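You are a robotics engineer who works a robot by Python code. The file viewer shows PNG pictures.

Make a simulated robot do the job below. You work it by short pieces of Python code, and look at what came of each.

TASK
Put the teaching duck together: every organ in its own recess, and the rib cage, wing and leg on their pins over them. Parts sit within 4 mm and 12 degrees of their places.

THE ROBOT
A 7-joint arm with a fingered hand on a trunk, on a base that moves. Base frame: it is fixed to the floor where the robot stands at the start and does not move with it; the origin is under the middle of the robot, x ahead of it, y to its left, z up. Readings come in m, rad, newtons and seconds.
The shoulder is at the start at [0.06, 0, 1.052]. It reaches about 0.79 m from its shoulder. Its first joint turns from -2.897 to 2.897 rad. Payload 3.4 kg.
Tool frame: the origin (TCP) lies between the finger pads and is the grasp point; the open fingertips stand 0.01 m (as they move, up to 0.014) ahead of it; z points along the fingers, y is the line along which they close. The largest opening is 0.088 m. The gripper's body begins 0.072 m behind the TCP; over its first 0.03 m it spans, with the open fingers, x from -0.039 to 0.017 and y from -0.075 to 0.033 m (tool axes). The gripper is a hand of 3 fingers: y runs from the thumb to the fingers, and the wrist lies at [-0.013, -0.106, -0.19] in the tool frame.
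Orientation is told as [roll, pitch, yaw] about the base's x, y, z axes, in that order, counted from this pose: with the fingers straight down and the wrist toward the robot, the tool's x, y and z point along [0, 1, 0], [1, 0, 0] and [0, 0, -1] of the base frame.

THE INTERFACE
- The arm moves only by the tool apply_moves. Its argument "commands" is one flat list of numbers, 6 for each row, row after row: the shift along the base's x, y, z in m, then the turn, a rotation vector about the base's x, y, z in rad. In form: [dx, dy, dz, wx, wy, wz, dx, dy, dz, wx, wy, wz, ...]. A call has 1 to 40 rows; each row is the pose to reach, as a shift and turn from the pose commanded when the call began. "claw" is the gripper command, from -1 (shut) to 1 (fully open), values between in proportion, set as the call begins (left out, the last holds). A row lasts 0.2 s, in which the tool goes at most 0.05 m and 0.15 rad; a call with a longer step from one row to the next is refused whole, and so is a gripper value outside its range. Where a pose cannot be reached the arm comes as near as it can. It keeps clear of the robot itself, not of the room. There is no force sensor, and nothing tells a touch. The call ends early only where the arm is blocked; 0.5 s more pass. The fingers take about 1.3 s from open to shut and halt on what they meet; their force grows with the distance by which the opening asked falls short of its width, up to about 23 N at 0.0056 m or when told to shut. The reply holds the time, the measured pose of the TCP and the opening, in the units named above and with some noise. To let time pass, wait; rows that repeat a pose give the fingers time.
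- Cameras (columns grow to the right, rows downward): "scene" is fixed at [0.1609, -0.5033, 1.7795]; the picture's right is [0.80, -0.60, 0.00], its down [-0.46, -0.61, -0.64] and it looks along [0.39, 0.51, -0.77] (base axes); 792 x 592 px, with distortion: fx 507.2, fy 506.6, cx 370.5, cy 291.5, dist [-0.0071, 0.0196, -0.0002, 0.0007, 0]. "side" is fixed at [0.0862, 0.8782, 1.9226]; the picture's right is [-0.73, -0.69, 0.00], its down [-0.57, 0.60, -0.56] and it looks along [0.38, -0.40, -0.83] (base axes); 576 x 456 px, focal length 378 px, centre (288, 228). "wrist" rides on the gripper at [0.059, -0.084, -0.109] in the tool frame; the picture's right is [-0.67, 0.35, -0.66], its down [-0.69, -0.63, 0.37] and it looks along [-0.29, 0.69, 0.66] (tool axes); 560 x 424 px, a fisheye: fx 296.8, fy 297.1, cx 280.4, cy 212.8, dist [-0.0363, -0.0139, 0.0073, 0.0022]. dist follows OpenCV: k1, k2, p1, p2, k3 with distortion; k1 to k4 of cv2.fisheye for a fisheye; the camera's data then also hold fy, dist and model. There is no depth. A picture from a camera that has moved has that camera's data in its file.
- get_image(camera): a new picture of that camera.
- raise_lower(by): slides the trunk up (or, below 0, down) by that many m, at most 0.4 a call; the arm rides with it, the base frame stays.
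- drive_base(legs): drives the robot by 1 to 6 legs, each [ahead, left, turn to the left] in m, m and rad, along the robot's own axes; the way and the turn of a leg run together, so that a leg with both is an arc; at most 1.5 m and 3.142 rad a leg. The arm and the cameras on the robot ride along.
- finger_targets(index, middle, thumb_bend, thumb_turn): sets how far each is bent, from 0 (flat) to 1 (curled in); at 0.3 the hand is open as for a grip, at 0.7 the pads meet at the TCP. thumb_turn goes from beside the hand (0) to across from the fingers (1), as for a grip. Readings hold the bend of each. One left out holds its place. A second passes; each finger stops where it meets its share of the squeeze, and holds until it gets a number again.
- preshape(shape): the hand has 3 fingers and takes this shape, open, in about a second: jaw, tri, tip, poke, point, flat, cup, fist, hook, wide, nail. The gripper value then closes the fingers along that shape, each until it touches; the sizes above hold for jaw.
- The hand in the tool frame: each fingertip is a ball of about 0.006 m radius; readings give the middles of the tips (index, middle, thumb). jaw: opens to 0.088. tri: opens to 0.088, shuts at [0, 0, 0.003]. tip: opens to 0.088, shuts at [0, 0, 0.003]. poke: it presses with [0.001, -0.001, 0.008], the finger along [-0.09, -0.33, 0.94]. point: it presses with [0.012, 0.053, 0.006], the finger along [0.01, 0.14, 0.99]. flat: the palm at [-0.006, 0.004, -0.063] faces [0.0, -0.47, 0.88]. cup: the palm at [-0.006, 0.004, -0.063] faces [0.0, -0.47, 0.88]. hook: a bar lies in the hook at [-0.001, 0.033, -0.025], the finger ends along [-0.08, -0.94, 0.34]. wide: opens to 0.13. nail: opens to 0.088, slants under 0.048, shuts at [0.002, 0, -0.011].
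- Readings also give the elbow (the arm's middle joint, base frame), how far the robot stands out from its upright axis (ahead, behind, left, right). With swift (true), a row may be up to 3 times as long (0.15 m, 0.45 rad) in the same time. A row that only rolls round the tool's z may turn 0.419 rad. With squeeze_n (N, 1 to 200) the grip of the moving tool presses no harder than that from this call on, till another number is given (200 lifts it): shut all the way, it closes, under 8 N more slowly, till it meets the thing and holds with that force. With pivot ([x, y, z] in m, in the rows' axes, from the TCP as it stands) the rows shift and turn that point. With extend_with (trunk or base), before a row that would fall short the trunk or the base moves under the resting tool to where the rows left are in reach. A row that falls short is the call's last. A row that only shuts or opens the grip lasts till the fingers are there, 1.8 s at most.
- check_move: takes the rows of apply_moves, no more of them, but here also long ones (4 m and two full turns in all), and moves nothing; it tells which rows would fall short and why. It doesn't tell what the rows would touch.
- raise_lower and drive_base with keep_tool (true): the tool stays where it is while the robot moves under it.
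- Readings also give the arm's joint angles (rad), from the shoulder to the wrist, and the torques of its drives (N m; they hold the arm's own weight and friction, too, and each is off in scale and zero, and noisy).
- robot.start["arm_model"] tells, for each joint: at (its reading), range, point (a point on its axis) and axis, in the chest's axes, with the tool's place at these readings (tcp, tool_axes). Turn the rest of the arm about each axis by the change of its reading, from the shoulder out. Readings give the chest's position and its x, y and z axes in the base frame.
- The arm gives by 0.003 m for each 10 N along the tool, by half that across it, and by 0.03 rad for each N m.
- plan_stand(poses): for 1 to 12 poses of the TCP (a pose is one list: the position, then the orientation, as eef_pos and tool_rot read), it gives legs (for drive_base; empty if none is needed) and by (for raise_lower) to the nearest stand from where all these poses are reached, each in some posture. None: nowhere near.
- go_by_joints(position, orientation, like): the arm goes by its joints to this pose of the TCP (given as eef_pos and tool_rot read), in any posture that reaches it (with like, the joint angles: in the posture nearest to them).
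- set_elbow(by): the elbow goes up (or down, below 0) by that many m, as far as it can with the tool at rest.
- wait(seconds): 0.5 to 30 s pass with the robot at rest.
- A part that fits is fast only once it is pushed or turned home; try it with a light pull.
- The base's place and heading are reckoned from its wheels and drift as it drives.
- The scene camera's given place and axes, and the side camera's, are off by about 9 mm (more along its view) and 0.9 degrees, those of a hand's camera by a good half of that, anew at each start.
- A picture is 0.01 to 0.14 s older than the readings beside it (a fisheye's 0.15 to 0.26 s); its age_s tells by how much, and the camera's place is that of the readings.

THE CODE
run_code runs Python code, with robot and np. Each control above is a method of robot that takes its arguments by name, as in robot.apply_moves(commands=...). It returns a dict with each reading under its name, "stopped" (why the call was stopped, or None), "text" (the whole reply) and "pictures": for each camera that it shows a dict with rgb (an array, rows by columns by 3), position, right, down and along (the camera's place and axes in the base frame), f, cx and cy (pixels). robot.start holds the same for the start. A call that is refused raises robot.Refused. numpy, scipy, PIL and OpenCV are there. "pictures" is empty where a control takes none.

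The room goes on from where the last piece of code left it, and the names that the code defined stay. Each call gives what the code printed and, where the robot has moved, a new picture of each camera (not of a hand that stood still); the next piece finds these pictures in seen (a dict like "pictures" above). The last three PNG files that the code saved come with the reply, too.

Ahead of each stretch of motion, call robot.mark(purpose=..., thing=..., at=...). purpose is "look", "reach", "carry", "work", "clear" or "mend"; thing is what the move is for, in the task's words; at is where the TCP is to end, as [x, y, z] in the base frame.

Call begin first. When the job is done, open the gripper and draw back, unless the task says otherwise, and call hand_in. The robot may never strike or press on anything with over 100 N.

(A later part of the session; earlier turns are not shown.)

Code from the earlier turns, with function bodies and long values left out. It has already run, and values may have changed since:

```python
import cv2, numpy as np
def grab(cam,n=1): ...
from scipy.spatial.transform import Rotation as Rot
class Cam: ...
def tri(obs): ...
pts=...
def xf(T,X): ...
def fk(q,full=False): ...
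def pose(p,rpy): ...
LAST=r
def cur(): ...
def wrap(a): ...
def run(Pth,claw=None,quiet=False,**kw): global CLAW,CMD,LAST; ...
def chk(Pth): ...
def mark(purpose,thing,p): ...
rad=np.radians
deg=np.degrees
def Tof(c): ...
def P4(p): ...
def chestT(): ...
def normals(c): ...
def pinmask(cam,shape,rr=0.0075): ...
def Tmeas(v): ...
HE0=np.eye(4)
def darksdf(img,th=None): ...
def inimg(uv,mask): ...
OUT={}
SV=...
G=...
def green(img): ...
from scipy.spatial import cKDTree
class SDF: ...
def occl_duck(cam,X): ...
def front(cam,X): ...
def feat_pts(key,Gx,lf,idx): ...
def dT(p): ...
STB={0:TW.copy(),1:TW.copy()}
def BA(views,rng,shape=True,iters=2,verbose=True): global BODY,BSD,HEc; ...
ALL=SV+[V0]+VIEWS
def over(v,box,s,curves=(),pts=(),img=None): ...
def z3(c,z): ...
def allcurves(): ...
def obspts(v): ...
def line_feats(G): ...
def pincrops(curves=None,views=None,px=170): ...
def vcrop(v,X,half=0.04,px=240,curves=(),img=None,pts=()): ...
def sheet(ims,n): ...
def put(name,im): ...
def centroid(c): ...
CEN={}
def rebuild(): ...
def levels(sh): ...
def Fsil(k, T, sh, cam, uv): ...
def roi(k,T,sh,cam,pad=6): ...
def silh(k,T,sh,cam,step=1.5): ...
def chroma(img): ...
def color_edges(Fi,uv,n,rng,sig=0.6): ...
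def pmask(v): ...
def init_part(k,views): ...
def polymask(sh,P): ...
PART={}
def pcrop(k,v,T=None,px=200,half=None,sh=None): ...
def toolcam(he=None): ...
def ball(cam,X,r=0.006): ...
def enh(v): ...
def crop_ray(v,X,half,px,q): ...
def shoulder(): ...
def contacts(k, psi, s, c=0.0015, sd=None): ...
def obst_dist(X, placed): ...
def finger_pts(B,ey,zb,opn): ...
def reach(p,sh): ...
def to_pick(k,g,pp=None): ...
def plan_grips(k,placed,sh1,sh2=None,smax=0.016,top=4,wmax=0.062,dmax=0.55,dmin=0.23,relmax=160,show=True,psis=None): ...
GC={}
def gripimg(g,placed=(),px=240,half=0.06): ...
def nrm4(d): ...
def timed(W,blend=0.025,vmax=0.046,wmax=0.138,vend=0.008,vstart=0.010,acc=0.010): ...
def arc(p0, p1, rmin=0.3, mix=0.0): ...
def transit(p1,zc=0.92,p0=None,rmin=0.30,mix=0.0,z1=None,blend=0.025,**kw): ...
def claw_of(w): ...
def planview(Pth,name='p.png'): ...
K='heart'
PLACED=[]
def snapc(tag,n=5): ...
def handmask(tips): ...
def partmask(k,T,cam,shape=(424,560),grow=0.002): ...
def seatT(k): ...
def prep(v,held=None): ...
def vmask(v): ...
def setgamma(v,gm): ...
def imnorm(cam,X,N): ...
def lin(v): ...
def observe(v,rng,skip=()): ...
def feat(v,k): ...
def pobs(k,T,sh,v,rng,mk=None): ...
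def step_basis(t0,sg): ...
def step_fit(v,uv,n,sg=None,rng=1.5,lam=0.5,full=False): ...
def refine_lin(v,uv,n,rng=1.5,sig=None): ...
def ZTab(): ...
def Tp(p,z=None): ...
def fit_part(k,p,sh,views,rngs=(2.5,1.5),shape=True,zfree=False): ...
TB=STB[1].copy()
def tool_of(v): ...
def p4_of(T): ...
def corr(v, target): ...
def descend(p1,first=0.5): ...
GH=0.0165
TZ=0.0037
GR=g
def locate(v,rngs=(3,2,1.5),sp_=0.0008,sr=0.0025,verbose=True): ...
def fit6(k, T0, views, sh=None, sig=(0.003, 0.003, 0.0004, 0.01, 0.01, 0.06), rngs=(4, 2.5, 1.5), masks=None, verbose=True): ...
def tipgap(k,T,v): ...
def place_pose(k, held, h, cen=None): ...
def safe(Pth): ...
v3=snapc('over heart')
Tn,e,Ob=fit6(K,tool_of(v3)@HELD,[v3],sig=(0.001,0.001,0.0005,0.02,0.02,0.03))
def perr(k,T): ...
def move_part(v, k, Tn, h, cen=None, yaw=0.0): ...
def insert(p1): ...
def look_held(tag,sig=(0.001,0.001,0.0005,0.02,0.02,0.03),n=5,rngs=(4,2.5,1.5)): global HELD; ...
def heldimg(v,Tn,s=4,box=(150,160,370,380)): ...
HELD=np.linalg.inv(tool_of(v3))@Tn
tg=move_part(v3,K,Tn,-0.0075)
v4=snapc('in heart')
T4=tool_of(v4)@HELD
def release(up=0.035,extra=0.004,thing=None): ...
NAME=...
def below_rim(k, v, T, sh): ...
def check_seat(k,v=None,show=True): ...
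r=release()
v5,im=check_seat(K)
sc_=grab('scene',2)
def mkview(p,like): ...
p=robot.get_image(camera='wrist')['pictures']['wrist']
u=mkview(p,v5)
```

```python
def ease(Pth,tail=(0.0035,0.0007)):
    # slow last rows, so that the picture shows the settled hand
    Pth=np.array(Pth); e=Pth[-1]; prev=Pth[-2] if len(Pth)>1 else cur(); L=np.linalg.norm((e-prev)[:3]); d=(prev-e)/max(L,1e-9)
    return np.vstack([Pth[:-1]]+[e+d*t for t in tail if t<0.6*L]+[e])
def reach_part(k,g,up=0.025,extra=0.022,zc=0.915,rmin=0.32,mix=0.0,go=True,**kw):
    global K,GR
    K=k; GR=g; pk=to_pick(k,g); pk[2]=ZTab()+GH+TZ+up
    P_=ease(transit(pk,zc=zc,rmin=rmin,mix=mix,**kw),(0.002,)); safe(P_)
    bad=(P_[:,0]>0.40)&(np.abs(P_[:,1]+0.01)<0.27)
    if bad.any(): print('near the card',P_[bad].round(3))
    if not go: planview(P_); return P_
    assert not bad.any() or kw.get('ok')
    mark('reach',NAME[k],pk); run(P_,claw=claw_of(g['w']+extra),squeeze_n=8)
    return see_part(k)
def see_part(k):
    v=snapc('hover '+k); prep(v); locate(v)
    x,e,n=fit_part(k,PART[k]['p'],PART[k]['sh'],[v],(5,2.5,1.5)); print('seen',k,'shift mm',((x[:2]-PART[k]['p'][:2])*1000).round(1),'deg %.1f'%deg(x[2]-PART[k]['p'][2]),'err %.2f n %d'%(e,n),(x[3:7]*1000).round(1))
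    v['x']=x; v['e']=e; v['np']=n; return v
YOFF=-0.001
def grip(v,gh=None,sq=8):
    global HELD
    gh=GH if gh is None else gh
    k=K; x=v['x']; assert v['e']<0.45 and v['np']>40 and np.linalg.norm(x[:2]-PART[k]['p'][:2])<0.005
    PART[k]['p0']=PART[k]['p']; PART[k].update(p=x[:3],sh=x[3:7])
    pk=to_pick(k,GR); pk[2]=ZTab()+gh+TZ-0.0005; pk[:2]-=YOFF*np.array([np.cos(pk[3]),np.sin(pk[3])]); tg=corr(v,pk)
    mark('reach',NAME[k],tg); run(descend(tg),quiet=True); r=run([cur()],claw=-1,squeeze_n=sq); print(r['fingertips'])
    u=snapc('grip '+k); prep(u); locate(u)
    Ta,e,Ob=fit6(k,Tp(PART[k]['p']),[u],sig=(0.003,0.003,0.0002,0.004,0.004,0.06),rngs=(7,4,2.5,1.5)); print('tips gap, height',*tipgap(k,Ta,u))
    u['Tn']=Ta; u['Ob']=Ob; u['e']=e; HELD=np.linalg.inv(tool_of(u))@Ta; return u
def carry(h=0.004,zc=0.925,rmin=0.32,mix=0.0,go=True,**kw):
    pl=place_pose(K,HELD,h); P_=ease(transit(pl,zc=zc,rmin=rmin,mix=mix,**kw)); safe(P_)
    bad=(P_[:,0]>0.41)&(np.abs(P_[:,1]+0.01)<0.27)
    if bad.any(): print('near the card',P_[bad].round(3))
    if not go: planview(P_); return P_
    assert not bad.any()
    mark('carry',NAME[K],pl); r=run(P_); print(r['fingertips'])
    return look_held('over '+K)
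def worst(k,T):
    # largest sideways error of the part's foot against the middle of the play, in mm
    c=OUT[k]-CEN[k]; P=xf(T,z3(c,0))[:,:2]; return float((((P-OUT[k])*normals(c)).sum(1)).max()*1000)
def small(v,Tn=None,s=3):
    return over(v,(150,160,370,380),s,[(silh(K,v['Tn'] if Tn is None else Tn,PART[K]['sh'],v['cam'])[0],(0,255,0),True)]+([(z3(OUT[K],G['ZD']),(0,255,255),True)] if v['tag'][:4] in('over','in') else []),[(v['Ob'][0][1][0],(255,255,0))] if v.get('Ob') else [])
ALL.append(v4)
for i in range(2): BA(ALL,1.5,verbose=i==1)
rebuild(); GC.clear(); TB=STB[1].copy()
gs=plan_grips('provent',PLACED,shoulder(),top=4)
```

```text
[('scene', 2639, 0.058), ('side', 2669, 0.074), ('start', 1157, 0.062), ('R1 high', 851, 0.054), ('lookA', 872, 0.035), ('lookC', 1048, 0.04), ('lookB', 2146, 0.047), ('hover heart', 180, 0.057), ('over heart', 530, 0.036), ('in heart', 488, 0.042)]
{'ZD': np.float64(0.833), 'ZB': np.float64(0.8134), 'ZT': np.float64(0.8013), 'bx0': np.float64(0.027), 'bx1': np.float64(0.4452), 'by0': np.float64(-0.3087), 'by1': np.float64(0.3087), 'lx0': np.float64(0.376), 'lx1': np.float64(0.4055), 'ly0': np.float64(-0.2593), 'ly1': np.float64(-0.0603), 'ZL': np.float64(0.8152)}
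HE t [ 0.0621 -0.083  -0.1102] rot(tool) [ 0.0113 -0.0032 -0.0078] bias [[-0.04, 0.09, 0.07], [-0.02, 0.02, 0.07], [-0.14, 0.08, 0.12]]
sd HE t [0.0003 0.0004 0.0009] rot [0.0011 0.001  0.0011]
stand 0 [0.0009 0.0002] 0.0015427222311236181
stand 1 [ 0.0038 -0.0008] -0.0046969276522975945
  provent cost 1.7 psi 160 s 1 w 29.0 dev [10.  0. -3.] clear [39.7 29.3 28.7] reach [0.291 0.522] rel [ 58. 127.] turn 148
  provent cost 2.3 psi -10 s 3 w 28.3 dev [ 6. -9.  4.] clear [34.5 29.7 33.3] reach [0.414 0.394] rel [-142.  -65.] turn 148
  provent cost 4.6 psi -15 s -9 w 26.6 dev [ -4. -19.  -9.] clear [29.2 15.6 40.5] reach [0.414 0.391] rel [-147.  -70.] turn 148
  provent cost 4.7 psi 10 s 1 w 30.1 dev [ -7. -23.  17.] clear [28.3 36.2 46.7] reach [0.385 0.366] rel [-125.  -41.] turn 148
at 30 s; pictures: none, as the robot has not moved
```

```python
def best_any(k,placed):
    out=[]
    for psi in np.radians(np.arange(-180,180,10)):
        for s in np.arange(-0.016,0.0161,0.004)+0.001:
            key=(k,round(deg(psi)),round(s*1e4))
            if key not in GC: GC[key]=contacts(k,psi,s)
            g=GC[key]
            if g is None or g['w']>0.062: continue
            dv=np.degrees(g['dev']); dq=max(abs(dv[2]),abs(dv[0]+dv[1])/2,0.5*np.abs(dv).max())
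            if dq>(17 if k!='spleen' else 25): continue
            X,rr=finger_pts(g['B']+CEN[k],g['ey'],0.009,0.002); cl=(obst_dist(X,placed)-rr).min()
            out.append((round(cl*1000,1),round(deg(psi)),round(s*1000)))
    out.sort(reverse=True); sel=[]
    for o in out:
        if all(abs(wrap(rad(o[1]-h[1])))>0.6 for h in sel): sel.append(o)
    return [tuple(float(a) for a in s) for s in sel[:4]]
for k in OUT:
    if k not in PLACED: print(k,best_any(k,[j for j in OUT if j!=k]))
```

```text
tongue [(56.3, 10.0, 17.0), (52.7, -180.0, -15.0)]
brain [(15.2, 80.0, 5.0), (12.7, -90.0, -3.0), (12.3, 120.0, -7.0), (7.8, -20.0, 1.0)]
trachea [(2.5, -90.0, -15.0), (1.7, 80.0, 13.0)]
gullet [(4.4, 130.0, 17.0), (1.8, -60.0, -15.0), (-1.4, 90.0, -11.0), (-3.1, -100.0, 17.0)]
lung [(6.4, 10.0, -15.0), (4.3, -170.0, 13.0)]
ovary [(16.0, 10.0, 5.0), (11.2, -160.0, -7.0), (7.0, 160.0, 9.0), (1.0, 110.0, -7.0)]
kidney [(7.3, 160.0, -11.0), (6.3, 0.0, -15.0)]
provent [(4.3, -20.0, -15.0), (2.2, 160.0, 17.0)]
spleen [(4.3, 110.0, 1.0), (4.3, -60.0, -3.0), (2.6, -100.0, 1.0), (1.5, 170.0, 5.0)]
oviduct [(6.5, 20.0, -7.0), (6.2, 120.0, -15.0), (6.2, -140.0, 9.0), (5.6, -20.0, -15.0)]
egg [(6.5, 140.0, 5.0), (4.6, -60.0, 1.0), (4.3, -180.0, -7.0), (2.3, 20.0, 13.0)]
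cloaca [(13.9, -20.0, 1.0), (5.4, -130.0, 13.0), (1.8, 60.0, 17.0), (-1.8, -80.0, 13.0)]
liver [(6.1, 140.0, -15.0), (2.1, -40.0, 17.0)]
gall [(5.0, 50.0, 1.0), (-0.9, 140.0, 13.0), (-2.4, -40.0, -7.0)]
gizzard [(7.7, 60.0, 9.0), (6.5, -130.0, -7.0), (6.1, -170.0, -3.0), (5.4, 20.0, -7.0)]
gut [(3.7, 10.0, 5.0), (0.5, 170.0, 9.0)]
caecum [(4.9, 40.0, -15.0), (4.1, -140.0, 17.0)]
duodenum [(8.1, 0.0, 5.0), (7.0, -180.0, -3.0)]
at 30 s; pictures: none, as the robot has not moved
```

```python
va=reach_part('provent',gs[0])
vb=grip(va); assert vb['e']<0.45
vc,Tn=carry(); print('worst',worst(K,Tn))
put('a.png',np.hstack([small(vb),small(vc)]))
```

```text
t 34.8 rows 22 stop None err mm [ 0.5 -0.9 -0.3] rot [ 0.001 -0.002  0.001] w 0.0493 q [1.749, 0.806, 0.927, 2.363, 0.141, 0.005, -1.417] chest z 1.1122
locate n 237 med 0.057 vs readings mm [0.5 1.1 0.2] mrad [-0.6 -0.2 -0.6] sd mm [0.24 0.3  0.31]
seen provent shift mm [-0.3  0.2] deg -0.2 err 0.19 n 142 [ 1.4 17.4  7.6  8.7]
t 37.7 rows 1 stop None err mm [-0.8  0.1  1.2] rot [ 0.003 -0.001  0.004] w 0.0237 q [1.703, 0.904, 0.855, 2.334, 0.099, -0.052, -1.445] chest z 1.1122
[[0.0048, 0.0172, 0.0036], [-0.0093, 0.0175, 0.0028], [0.0, -0.0181, 0.0019]]
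locate n 94 med 0.061 vs readings mm [0.3 0.4 0.1] mrad [-0.2 -0.4  0.6] sd mm [0.41 0.39 0.38]
fit6 provent d mm [-1.17 -0.83 -0.02] deg [-0.04 -0.02 -0.43] err 0.20 n 100 sd [0.17 0.09 0.19 0.22 0.22 0.39]
tips gap, height [-1.4 -2.4 -3.6] [16.5 17.3 18.2]
t 44.3 rows 28 stop None err mm [ 1.8  0.1 -1.3] rot [-0.004 -0.004  0.005] w 0.0237 q [-0.072, 1.346, 0.99, 1.121, -0.44, 1.379, -1.972] chest z 1.1123
[[0.0046, 0.0162, 0.0027], [-0.0084, 0.0179, 0.0035], [0.0008, -0.018, 0.0015]]
locate n 1134 med 0.094 vs readings mm [-0.8  0.4  0.3] mrad [ 0.2  0.7 -2.6] sd mm [0.04 0.05 0.05]
fit6 provent d mm [0.42 0.38 0.07] deg [-0.96  0.33 -1.36] err 0.28 n 69 sd [0.29 0.22 0.38 0.72 0.87 0.62]
part off mm [0.84 0.65 3.79] deg [-1.05  0.03 -1.3 ]
worst 1.5976621358572916
at 44 s; pictures: scene, wrist, side, a.png
```

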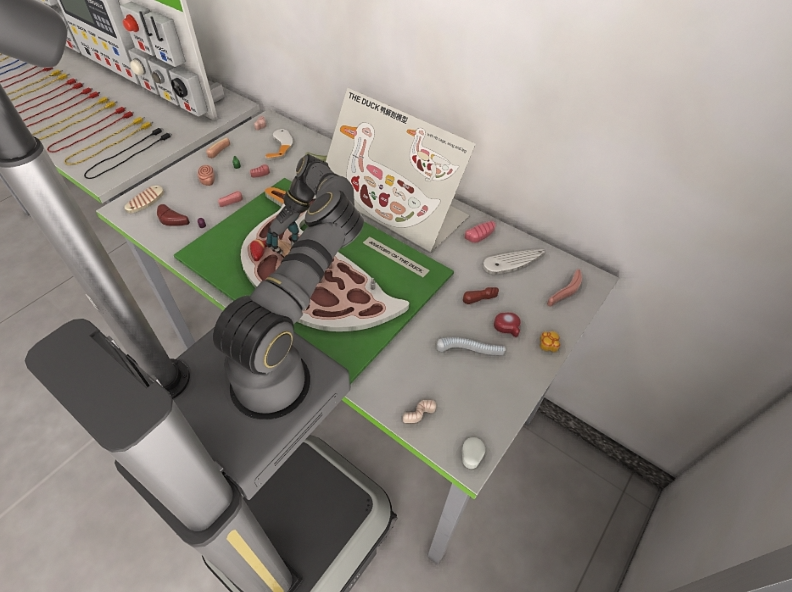

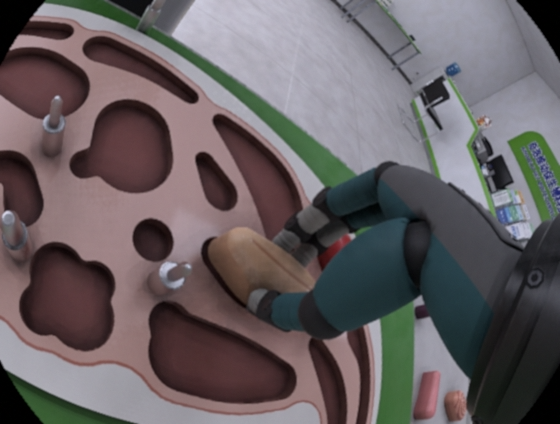

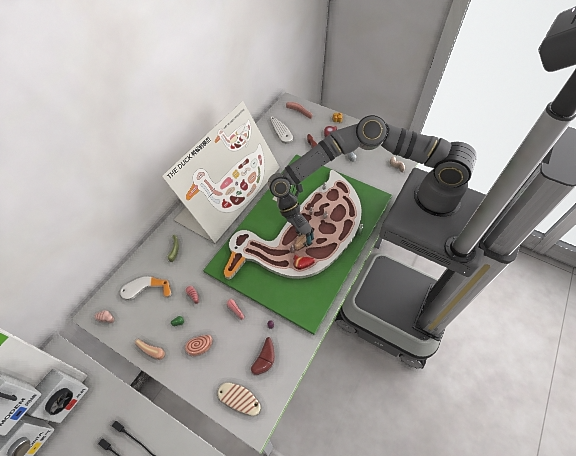

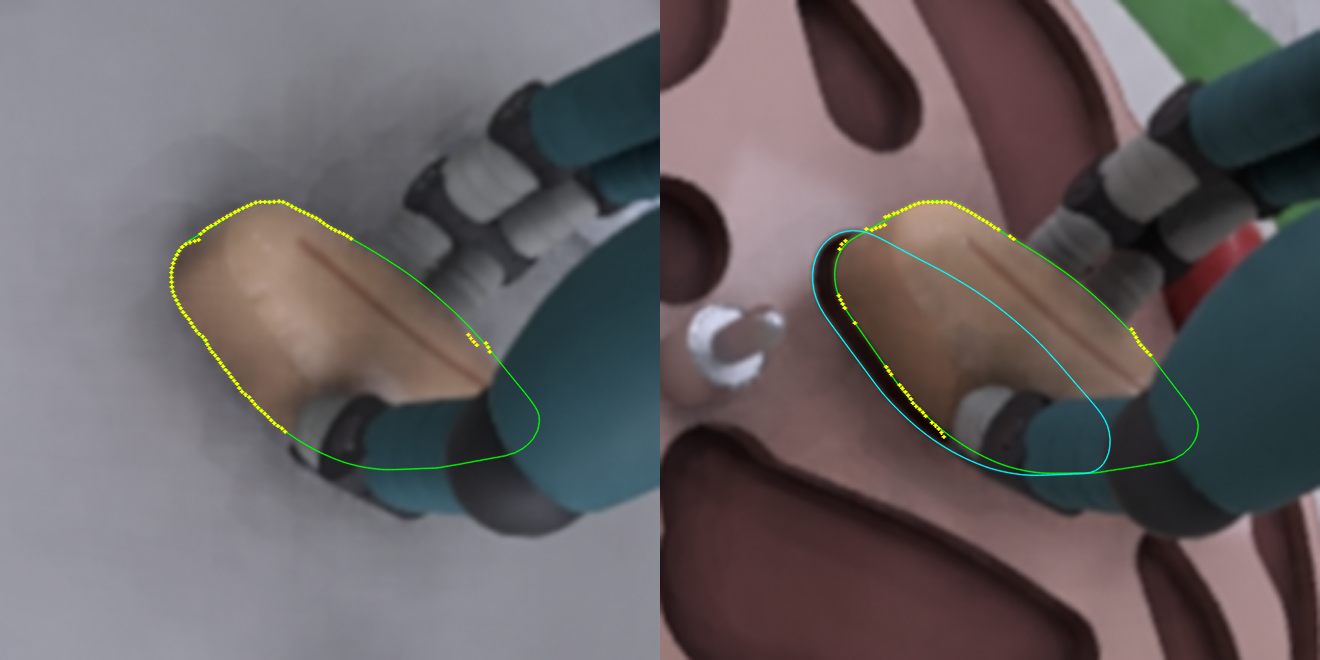

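```python
def insert(p1):
    p0=cur(); L=p0[2]-p1[2]; dz=[0.001]
    while dz[-1]<L-0.0045: dz.append(dz[-1]+0.0035)
    dz+=[L-0.0008,L]; Pth=np.tile(p1,(len(dz),1)); Pth[:,2]=p0[2]-np.array(dz); return Pth
def put_in(v,Tn,h=-0.008):
    global HELD
    HELD=np.linalg.inv(tool_of(v))@Tn
    tg=move_part(v,K,Tn,h); mark('carry',NAME[K],tg); t0=np.array(LAST['fingertips']); r=run(insert(tg)); print('tips moved mm',((np.array(r['fingertips'])-t0)*1000).round(1).tolist())
    u=snapc('in '+K); prep(u,(K,tool_of(u)@HELD)); locate(u); T=tool_of(u)@HELD; print('if rigid:',*perr(K,T))
    mk=pmask(u)|below_rim(K,u,T,PART[K]['sh'])|pinmask(u['cam'],(424,560))
    Tn2,e,Ob=fit6(K,T,[u],sig=(0.001,0.001,0.003,0.04,0.04,0.03),masks=[mk],rngs=(6,3,1.5)); print('seen:',*perr(K,Tn2)); u['Tn']=Tn2; u['Ob']=Ob; u['Tr']=T; u['e']=e
    u['dt']=np.abs(np.array(r['fingertips'])-t0).max(); return u
vd=put_in(vc,Tn); put('a.png',small(vd,vd['Tr']))
```

```text
t 45.7 rows 5 stop None err mm [-0.2 -0.8  1.7] rot [-0.002 -0.003 -0.001] w 0.0237 q [-0.08, 1.367, 0.977, 1.112, -0.45, 1.374, -1.993] chest z 1.1123
tips moved mm [[0.0, 0.0, 0.0], [-1.1, -1.1, 0.8], [0.0, 0.0, 0.0]]
locate n 1118 med 0.093 vs readings mm [-0.4  0.5 -0.3] mrad [-0.  -0.6 -1.6] sd mm [0.04 0.05 0.04]
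if rigid: part off mm [-0.65 -0.05 -6.89] deg [-1.1   0.04 -0.26]
fit6 provent d mm [-0.03 -0.06  0.15] deg [-0.2   0.73  0.35] err 0.12 n 37 sd [0.76 0.6  1.02 1.39 1.96 1.19]
seen: part off mm [-0.89 -0.17 -6.74] deg [-1.3   0.76  0.1 ]
at 46 s; pictures: scene, wrist, side, a.png
```

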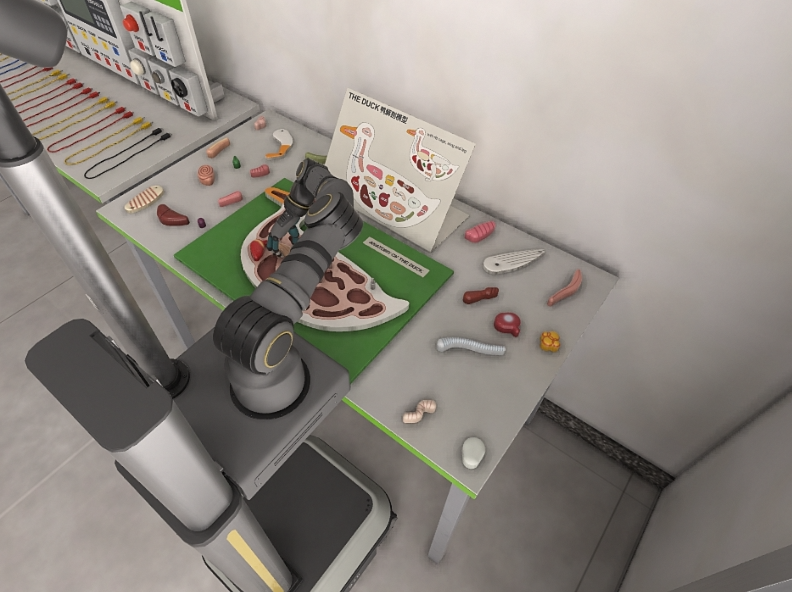

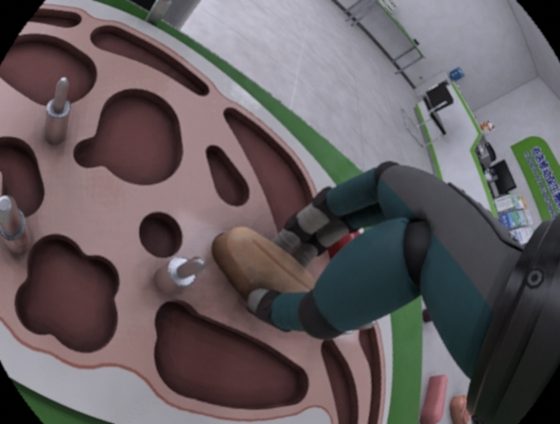

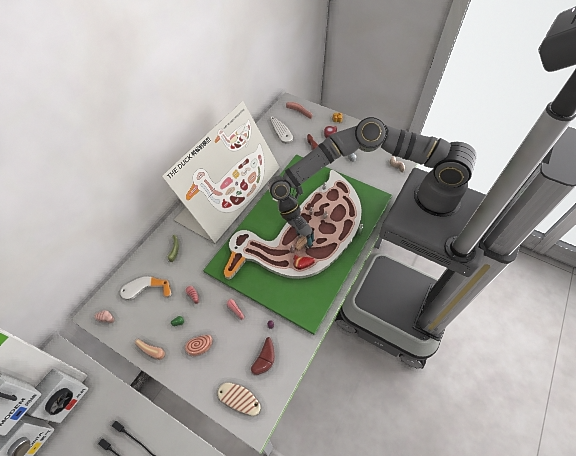

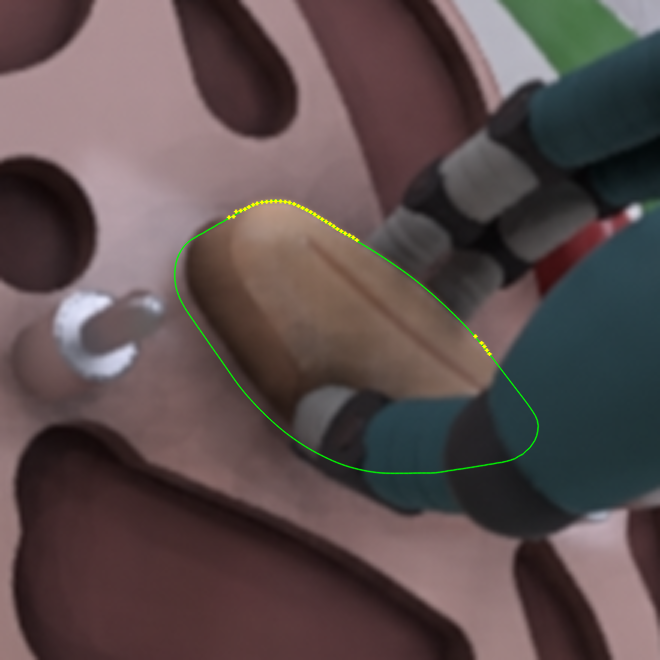

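```python
def release(up=0.035,extra=0.004,thing=None):
    tp=np.array(LAST['fingertips']); w=max(2*np.abs(tp[:,1]).max()-0.012+extra,GR['w']+abs(GR['y'][0]-GR['y'][1])+0.002); p0=cur()
    Pth=np.array([p0+[0,0,z,0] for z in (0,0.004,0.014,0.027,up-0.001,up)]); mark('clear',thing or NAME[K],Pth[-1]); return run(Pth,claw=claw_of(w))
def move_part(v,k,Tn,h,cen=None,yaw=0.0,gain=0.65):
    a=wrap(yaw-np.arctan2(Tn[1,0],Tn[0,0])); tcp=tool_of(v)[:3,3]; tgt=np.r_[CEN[k] if cen is None else cen,G['ZD']+h]
    new=tgt+Rot.from_euler('z',a).apply(tcp-Tn[:3,3]); e=p4_of(tool_of(v))-cur(); e[3]=wrap(e[3]); e[2]=0
    return cur()+np.r_[new-tcp,a]+(1-gain)*e
def finish(**kw):
    release(**kw); PLACED.append(K); v,im=check_seat(K); return v,im
ve,im=finish(); put('a.png',im)
ALL.append(vc); BA(ALL,1.5,verbose=False); BA(ALL,1.5); rebuild(); GC.clear(); TB=STB[1].copy()
for k in ['oviduct','egg','trachea','gizzard','kidney','ovary']: plan_grips(k,PLACED,shoulder(),top=3)
```

```text
t 48.0 rows 6 stop None err mm [-0.4  0.1  1.1] rot [-0.002 -0.003 -0.001] w 0.0311 q [-0.061, 1.295, 1.007, 1.14, -0.421, 1.414, -1.963] chest z 1.1123
locate n 1227 med 0.101 vs readings mm [-0.9 -0.3 -1.7] mrad [ 0.7 -1.3 -1.3] sd mm [0.06 0.06 0.05]
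fit6 provent d mm [-0.33 -0.37  1.46] deg [0.45 0.21 0.29] err 0.27 n 66 sd [0.62 0.5  1.12 1.2  1.61 0.79]
part off mm [-0.39 -0.24 -7.53] deg [0.45 0.21 0.29]
[('scene', 2647, 0.057), ('side', 2673, 0.076), ('start', 1160, 0.059), ('R1 high', 850, 0.056), ('lookA', 872, 0.037), ('lookC', 1048, 0.043), ('lookB', 2146, 0.052), ('hover heart', 180, 0.076), ('over heart', 530, 0.037), ('in heart', 489, 0.043), ('over provent', 1136, 0.051)]
{'ZD': np.float64(0.8328), 'ZB': np.float64(0.8133), 'ZT': np.float64(0.8011), 'bx0': np.float64(0.027), 'bx1': np.float64(0.4452), 'by0': np.float64(-0.3087), 'by1': np.float64(0.3087), 'lx0': np.float64(0.376), 'lx1': np.float64(0.4057), 'ly0': np.float64(-0.2595), 'ly1': np.float64(-0.0602), 'ZL': np.float64(0.815)}
HE t [ 0.0621 -0.0829 -0.11  ] rot(tool) [ 0.011  -0.0035 -0.0075] bias [[-0.03, 0.04, 0.1], [-0.02, 0.0, 0.08], [-0.14, 0.06, 0.13]]
sd HE t [0.0003 0.0003 0.0009] rot [0.0011 0.0009 0.001 ]
stand 0 [ 0.0014 -0.    ] 0.00163707321606195
stand 1 [ 0.0041 -0.0009] -0.004627201593085918
  oviduct cost 2.8 psi 130 s -15 w 18.0 dev [ 10. -10.   5.] clear [ 4.2 14.7 16.7] reach [0.328 0.439] rel [ 94. 117.] turn 102
  oviduct cost 3.1 psi -20 s -15 w 13.2 dev [  8. -17.   2.] clear [41.4 42.7 14.9] reach [0.272 0.297] rel [-94. -54.] turn 102
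  oviduct cost 3.8 psi 5 s -11 w 13.3 dev [ 12. -22.   5.] clear [27.1 41.  23.3] reach [0.237 0.279] rel [-65. -21.] turn 102
  egg cost 1.8 psi 110 s 1 w 56.4 dev [ 13. -15.  -2.] clear [40.2 36.5 26.7] reach [0.434 0.393] rel [104. 114.] turn 82
  egg cost 1.9 psi 35 s 7 w 42.3 dev [ 12. -16.   7.] clear [32.2 18.3 55.3] reach [0.316 0.266] rel [21. 34.] turn 82
  egg cost 2.1 psi -75 s 1 w 56.3 dev [ 19. -19.   0.] clear [23.7 36.5 34.3] reach [0.421 0.35 ] rel [-110. -104.] turn 82
  trachea cost 0.4 psi 90 s 3 w 12.2 dev [ 1. -3.  1.] clear [84.1 91.6 48.5] reach [0.413 0.524] rel [64. 52.] turn 66
  trachea cost 1.1 psi 85 s -9 w 12.4 dev [ 2. -0.  1.] clear [91.4 99.4 56.1] reach [0.415 0.526] rel [60. 48.] turn 66
  trachea cost 2.2 psi 95 s 17 w 12.3 dev [ 3. -3. -0.] clear [70.3 83.2 38.9] reach [0.409 0.521] rel [69. 57.] turn 66
  gizzard cost 1.7 psi 10 s -1 w 57.6 dev [ 2.  7. -1.] clear [18.9 20.2 42.1] reach [0.488 0.267] rel [-48. -34.] turn 77
  gizzard cost 1.9 psi 105 s 3 w 47.2 dev [16. -3. -6.] clear [51.  35.   5.2] reach [0.529 0.352] rel [64. 86.] turn 77
  gizzard cost 1.9 psi 40 s 3 w 58.4 dev [ 14. -13.  -2.] clear [11.1  6.8 41.9] reach [0.469 0.262] rel [-12.   8.] turn 77
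  kidney cost 5.0 psi 170 s 5 w 17.8 dev [ -5.   1. -11.] clear [42.  33.8 54.4] reach [0.542 0.509] rel [ 76. 156.] turn 120
  kidney cost 6.3 psi 165 s -11 w 16.2 dev [11.  6. -8.] clear [30.8 17.3 46.5] reach [0.549 0.51 ] rel [ 71. 150.] turn 120
  kidney cost 10.5 psi 140 s 17 w 29.8 dev [ 24.  18. -25.] clear [38.8 30.6 27.6] reach [0.477 0.479] rel [ 43. 134.] turn 120
  ovary cost 1.6 psi 0 s 1 w 37.3 dev [-3.  8.  4.] clear [38.7 31.4 20.3] reach [0.543 0.346] rel [-35. -37.] turn 64
  ovary cost 2.3 psi 20 s -3 w 40.9 dev [-11.   6.   7.] clear [42.5 32.7  9.8] reach [0.529 0.332] rel [-11. -10.] turn 64
  ovary cost 2.9 psi 45 s 3 w 45.4 dev [ 17. -25.  11.] clear [31.7 44.1  3.6] reach [0.538 0.342] rel [18. 22.] turn 64
at 48 s; pictures: scene, wrist, side, a.png
```

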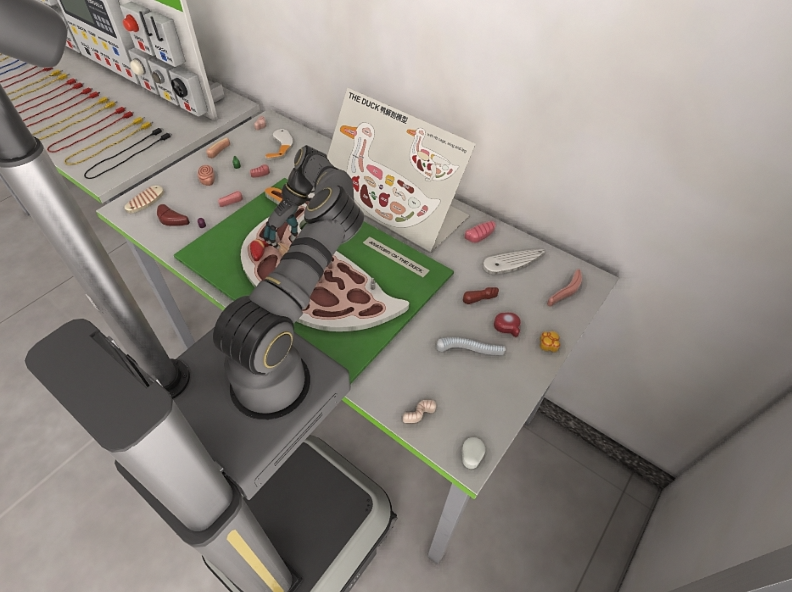

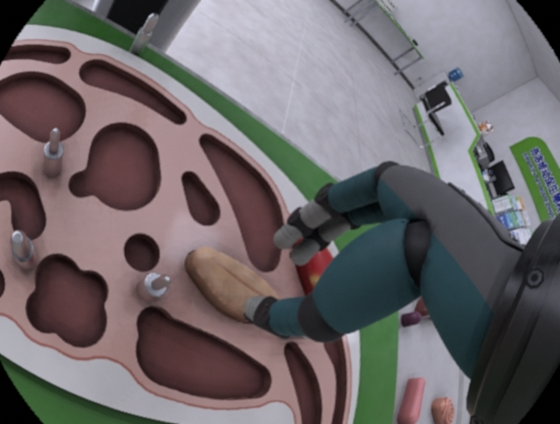

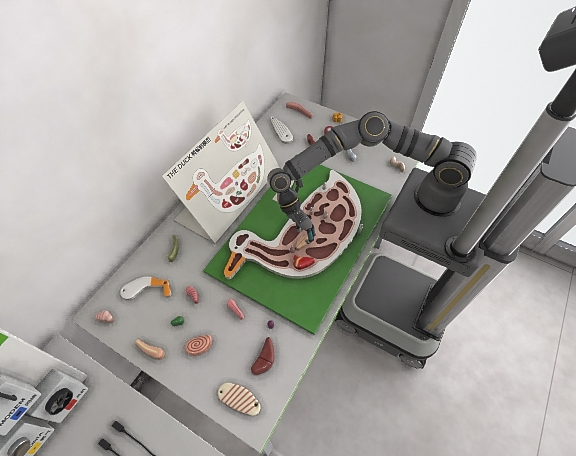

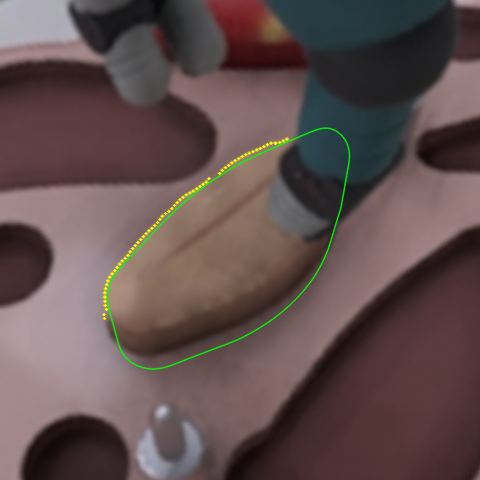

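```python
DEPTH=0.008
def tilt(T): return deg(np.arccos(np.clip(T[2,2],-1,1)))
def cycle(k,g,rk={},ck={},gk={},auto=True):
    global va,vb,vc,vd,ve,Tn
    ims=[]
    try:
        va=reach_part(k,g,**rk)
        vb=grip(va,**gk); ims.append(small(vb,s=2)); assert vb['e']<0.45 and LAST['width']>g['w']-0.008,'grip'
        vc,Tn=carry(**ck); ims.append(small(vc,s=2)); print('worst %.1f'%worst(k,Tn))
        assert auto and vc['n']>150 and vc['Ob'] and tilt(Tn)<3 and worst(k,Tn)<4 and 0.002<Tn[2,3]-G['ZD']<0.007,'hover'
        vd=put_in(vc,Tn); ims.append(small(vd,vd['Tr'],s=2))
        assert vd['Tn'][2,3]-G['ZD']<-0.0045 and tilt(vd['Tn'])<3.5 and vd['e']<0.45,'insert'
        ve,im=finish(); ims.append(cv2.resize(im,(440,440)))
    finally:
        if ims: put('a.png',np.hstack(ims) if len(ims)<4 else cv2.resize(np.hstack(ims),None,fx=0.75,fy=0.75,interpolation=cv2.INTER_AREA))
g=plan_grips('kidney',PLACED,shoulder(),top=1,psis=[170,175,180],dmax=0.556,relmax=168)[0]
# whole route checked beforehand
pk=to_pick('kidney',g); pk[2]=0.825; pl=np.r_[CEN['kidney']+g['c'],0.845,g['psi']]
P1=transit(pk); P2=transit(pl,p0=pk); print(len(P1),len(P2)); print(chk(np.vstack([P1[1::2],P1[-1:],P2[1::2],P2[-1:]]))[:400]); planview(P2)
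```

```text
kidney cost 5.0 psi 170 s 5 w 17.8 dev [ -5.   1. -11.] clear [42.  33.8 54.4] reach [0.542 0.509] rel [ 76. 156.] turn 120
20 22
every row is in reach
fingertips at the last pose, as now bent (base frame): [[0.6, 0.184, 0.842], [0.599, 0.198, 0.841], [0.644, 0.191, 0.842]]
at 48 s; pictures: scene, wrist, side, p.png
```

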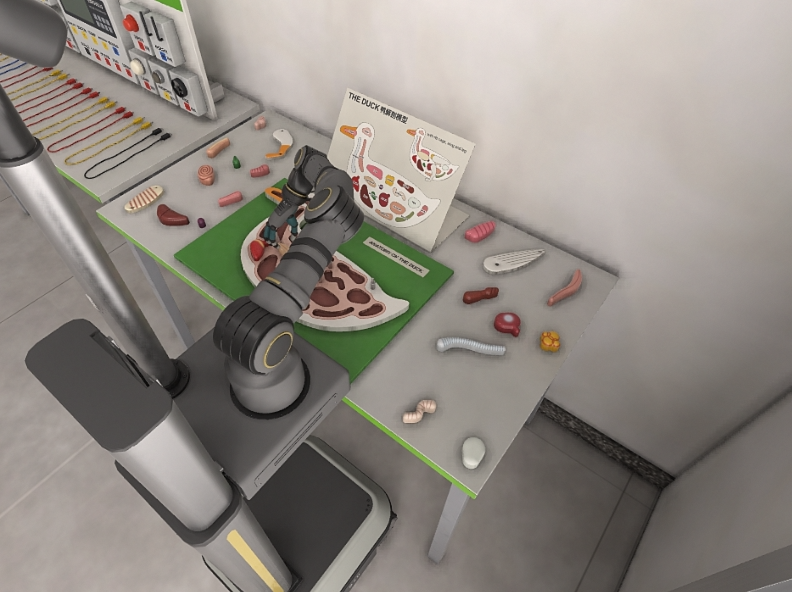

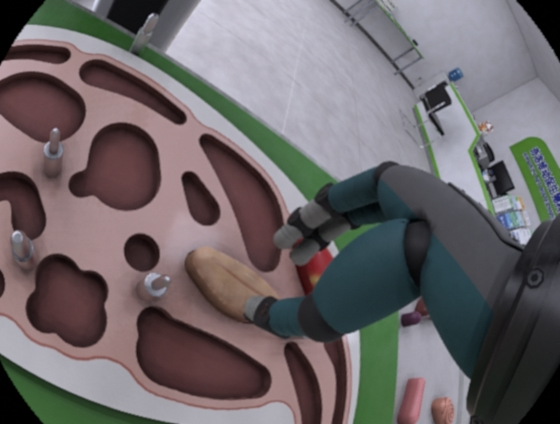

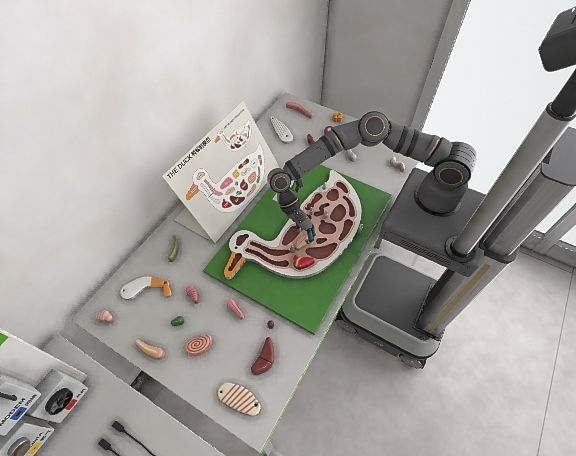

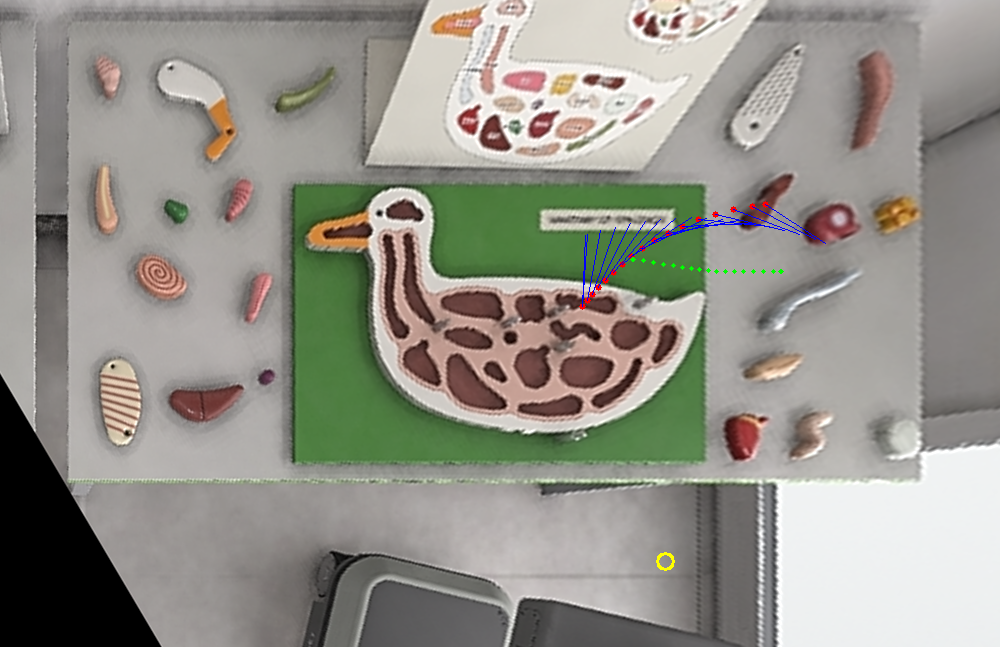

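```python
CARD=[tri([(SV[0]['cam'],pts[n][0]),(SV[1]['cam'],pts[n][1])])[0] for n in ('cardBL','cardBR','cardTR','cardTL')]; print(np.round(CARD,3).tolist())
uu,vv=np.meshgrid(np.linspace(0,1,60),np.linspace(0,1,45)); CP=((CARD[0]*(1-uu[...,None])+CARD[1]*uu[...,None])*(1-vv[...,None])+(CARD[3]*(1-uu[...,None])+CARD[2]*uu[...,None])*vv[...,None]).reshape(-1,3)
CT=cKDTree(CP)
HP=np.array([[0,0.03,0],[0,-0.03,0],[0,0.04,-0.035],[0,-0.035,-0.035],[-0.01,0.0,-0.075],[-0.012,-0.04,-0.10],[-0.013,-0.07,-0.14],[-0.013,-0.106,-0.19],[0.065,-0.09,-0.115]]); HR=np.array([0.016,0.016,0.022,0.018,0.04,0.045,0.045,0.065,0.035])
def room_gap(Pth):
    m=1;w=1
    for p in Pth:
        X=xf(P4(p),HP); m=min(m,(CT.query(X)[0]-HR).min()); w=min(w,(0.70-X[:,0]-HR).min())
    return m,w
def safe(Pth):
    t=chk(Pth); assert t.startswith('every row'),t
    m,w=room_gap(Pth)
    if min(m,w)<0.04: print('gap to card %.3f, wall %.3f'%(m,w))
    assert min(m,w)>0.012
def reach_part(k,g,up=0.025,extra=0.022,zc=0.915,rmin=0.32,mix=0.0,P_=None,**kw):
    global K,GR
    K=k; GR=g; pk=to_pick(k,g); pk[2]=ZTab()+GH+TZ+up
    P_=ease(transit(pk,zc=zc,rmin=rmin,mix=mix,**kw) if P_ is None else P_,(0.002,)); safe(P_)
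    mark('reach',NAME[k],pk); run(P_,claw=claw_of(g['w']+extra),squeeze_n=8)
    return see_part(k)
def carry(h=0.004,zc=0.925,rmin=0.32,mix=0.0,P_=None,**kw):
    pl=place_pose(K,HELD,h); P_=ease(transit(pl,zc=zc,rmin=rmin,mix=mix,**kw) if P_ is None else P_); safe(P_)
    mark('carry',NAME[K],pl); r=run(P_); print(r['fingertips'])
    return look_held('over '+K)
cycle('kidney',g,rk=dict(mix=0.4),ck=dict(mix=0.4))
```

```text
[[0.479, 0.199, 0.806], [0.472, -0.22, 0.804], [0.617, -0.223, 1.064], [0.628, 0.195, 1.063]]
t 53.1 rows 20 stop None err mm [ 0.  -0.2  0.8] rot [-0.002  0.002 -0.001] w 0.0383 q [0.817, 1.323, 0.747, 0.958, -0.101, 0.876, -1.414] chest z 1.1128
locate n 70 med 0.135 vs readings mm [ 0.3 -0.4  0.1] mrad [ 0.7 -0.2 -0.5] sd mm [0.45 0.38 0.51]
seen kidney shift mm [ 0.1 -1.4] deg -0.6 err 0.15 n 144 [ 1.4 17.3  7.8  8.8]
t 56.0 rows 1 stop None err mm [ 0.3 -0.2  0.6] rot [-0.002  0.002  0.006] w 0.0129 q [0.819, 1.407, 0.782, 0.922, -0.168, 0.855, -1.419] chest z 1.1141
[[0.0051, 0.0129, 0.0044], [-0.0086, 0.0108, 0.0034], [0.0002, -0.0136, 0.0014]]
locate n 55 med 0.145 vs readings mm [-0.5 -0.1 -0.1] mrad [0.2 0.6 0.5] sd mm [0.48 0.5  0.54]
fit6 kidney d mm [-0.31 -0.17 -0.05] deg [ 0.02 -0.03 -1.97] err 0.14 n 97 sd [0.15 0.14 0.18 0.22 0.21 0.36]
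tips gap, height [-1.6 -1.2 -3.1] [14.5 15.5 17.6]
t 61.0 rows 24 stop None err mm [-0.4  1.5  0.5] rot [-0.002 -0.    -0.005] w 0.0116 q [0.291, 1.292, 0.956, 1.232, -0.579, 1.578, -2.379] chest z 1.1119
[[0.0063, 0.0119, 0.0031], [-0.0108, 0.0106, 0.0035], [-0.0002, -0.0145, 0.0033]]
locate n 1020 med 0.084 vs readings mm [-0.6 -0.8  0.9] mrad [-1.   1.4 -0.4] sd mm [0.07 0.08 0.09]
fit6 kidney d mm [ 0.06 -2.02 -0.2 ] deg [-0.24  0.25 -2.  ] err 0.35 n 44 sd [0.32 0.47 0.45 0.96 1.01 0.78]
part off mm [-0.17 -0.9   5.54] deg [-0.23  0.48 -2.25]
worst 1.5
t 62.4 rows 6 stop None err mm [-0.7  0.8  4.5] rot [-0.002 -0.002  0.001] w 0.0131 q [0.264, 1.318, 0.944, 1.206, -0.602, 1.581, -2.414] chest z 1.112
tips moved mm [[-1.6, 0.9, -0.4], [1.5, -1.1, -0.6], [-0.7, 1.6, -0.8]]
locate n 904 med 0.067 vs readings mm [-0.4  1.2  0.3] mrad [0.4 1.2 0.3] sd mm [0.07 0.08 0.08]
if rigid: part off mm [ 0.24  1.83 -5.55] deg [-0.18  0.4   0.27]
fit6 kidney d mm [0.71 1.74 2.08] deg [-4.53  1.91 -1.06] err 0.61 n 28 sd [0.85 0.54 1.08 1.56 2.21 1.26]
seen: part off mm [ 0.38  2.27 -3.41] deg [-4.7   2.32 -0.8 ]
Traceback (most recent call last):
  File "code45", line 26, in <module>
    cycle('kidney',g,rk=dict(mix=0.4),ck=dict(mix=0.4))
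    ~~~~~^^^^^^^^^^^^^^^^^^^^^^^^^^^^^^^^^^^^^^^^^^^^^^
  File "code44", line 13, in cycle
    assert vd['Tn'][2,3]-G['ZD']<-0.0045 and tilt(vd['Tn'])<3.5 and vd['e']<0.45,'insert'
           ^^^^^^^^^^^^^^^^^^^^^^^^^^^^^^^^^^^^^^^^^^^^^^^^^^^^^^^^^^^^^^^^^^^^^
AssertionError: insert
at 62 s; pictures: scene, wrist, side, a.png
```

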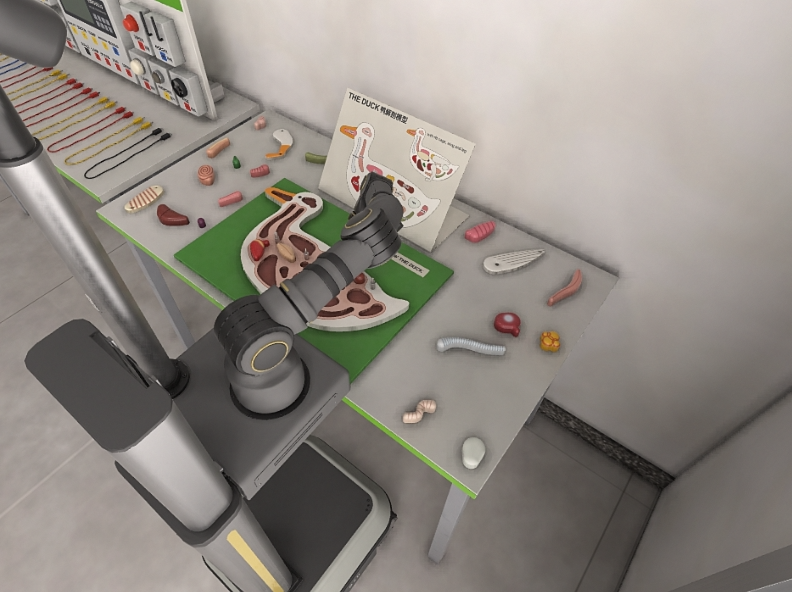

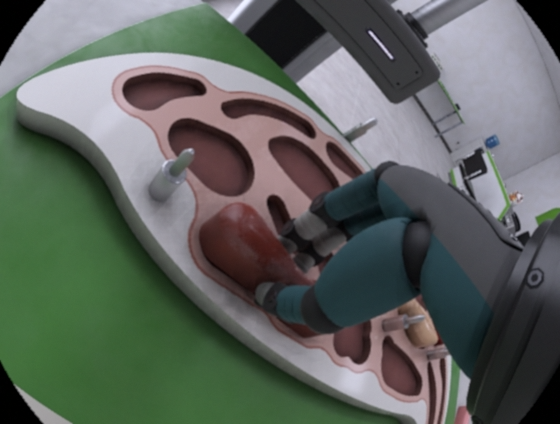

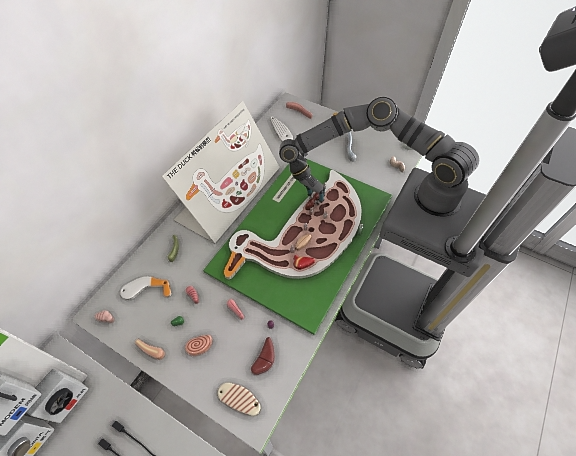

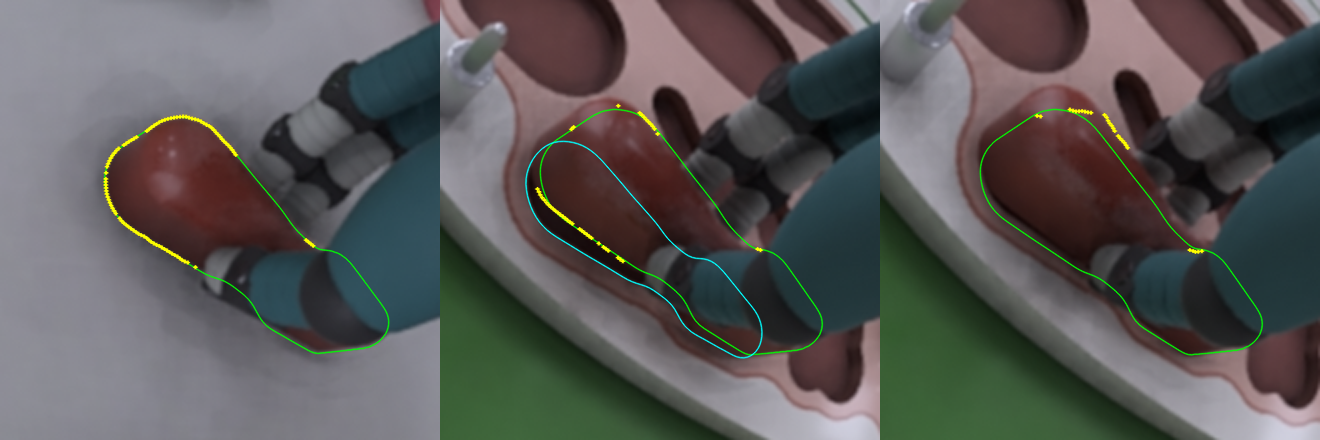

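```python
def raw(v,box=(185,185,365,350),s=3.5,gain=1.5):
    return over(v,box,s,img=np.clip(v['img']*gain,0,255).astype(np.uint8))
def multi_fit(k,T0,v,Rt,mk=None,sig=(0.004,0.004,0.0005,0.02,0.02,0.08),dxs=(-0.004,0,0.004),das=(0,),verbose=True):
    # several starts along the tool's x; best by the share of the outline that lies on an edge
    res=[]; mk=pmask(v) if mk is None else mk
    for dx in dxs:
        for da in das:
            T=T0.copy(); T[:3,3]+=Rt[:3,0]*dx; T[:3,:3]=Rot.from_euler('z',da).as_matrix()@T[:3,:3]
            Tn,e,Ob=fit6(k,T,[v],sig=sig,rngs=(6,4,2.5,1.5),masks=[mk],verbose=False)
            c,n,gn=silh(k,Tn,PART[k]['sh'],v['cam']); tot=inimg(c,mk).sum()
            good=0 if not Ob else (np.abs(Fsil(k,Tn,PART[k]['sh'],v['cam'],Ob[0][1][0])/Ob[0][1][1])<0.6).sum()
            res.append((good/max(tot,1),Tn,e,Ob,dx))
    res.sort(key=lambda r:-r[0])
    if verbose: print('starts',[(round(r[4]*1000),round(float(r[0]),2)) for r in res])
    return res[0]
Hb=np.linalg.inv(tool_of(vb))@vb['Tn']
sc_,Tc2,e,Ob,_=multi_fit(K,tool_of(vc)@Hb,vc,tool_of(vc),dxs=(0,0.003,0.006,0.009)); print(e,*perr(K,Tc2)); E=np.linalg.inv(tool_of(vc))@Tc2; print('in hand',(E[:3,3]-Hb[:3,3])*1000)
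im=over(vc,(185,185,365,350),3.5,[(silh(K,Tc2,PART[K]['sh'],vc['cam'])[0],(0,255,0),True)],[(Ob[0][1][0],(255,255,0))],img=np.clip(vc['img']*1.5,0,255).astype(np.uint8))
put('a.png',np.vstack([np.hstack([raw(vb),raw(vc)]),np.hstack([raw(vd),im])]))
```

```text
starts [(9, 0.73), (6, 0.71), (0, 0.7), (3, 0.7)]
0.1986649046657289 part off mm [ 0.65 -4.6   5.66] deg [ 0.25  0.07 -5.21]
in hand [ 5.6221 -1.5903  0.0872]
at 62 s; pictures: a.png
```

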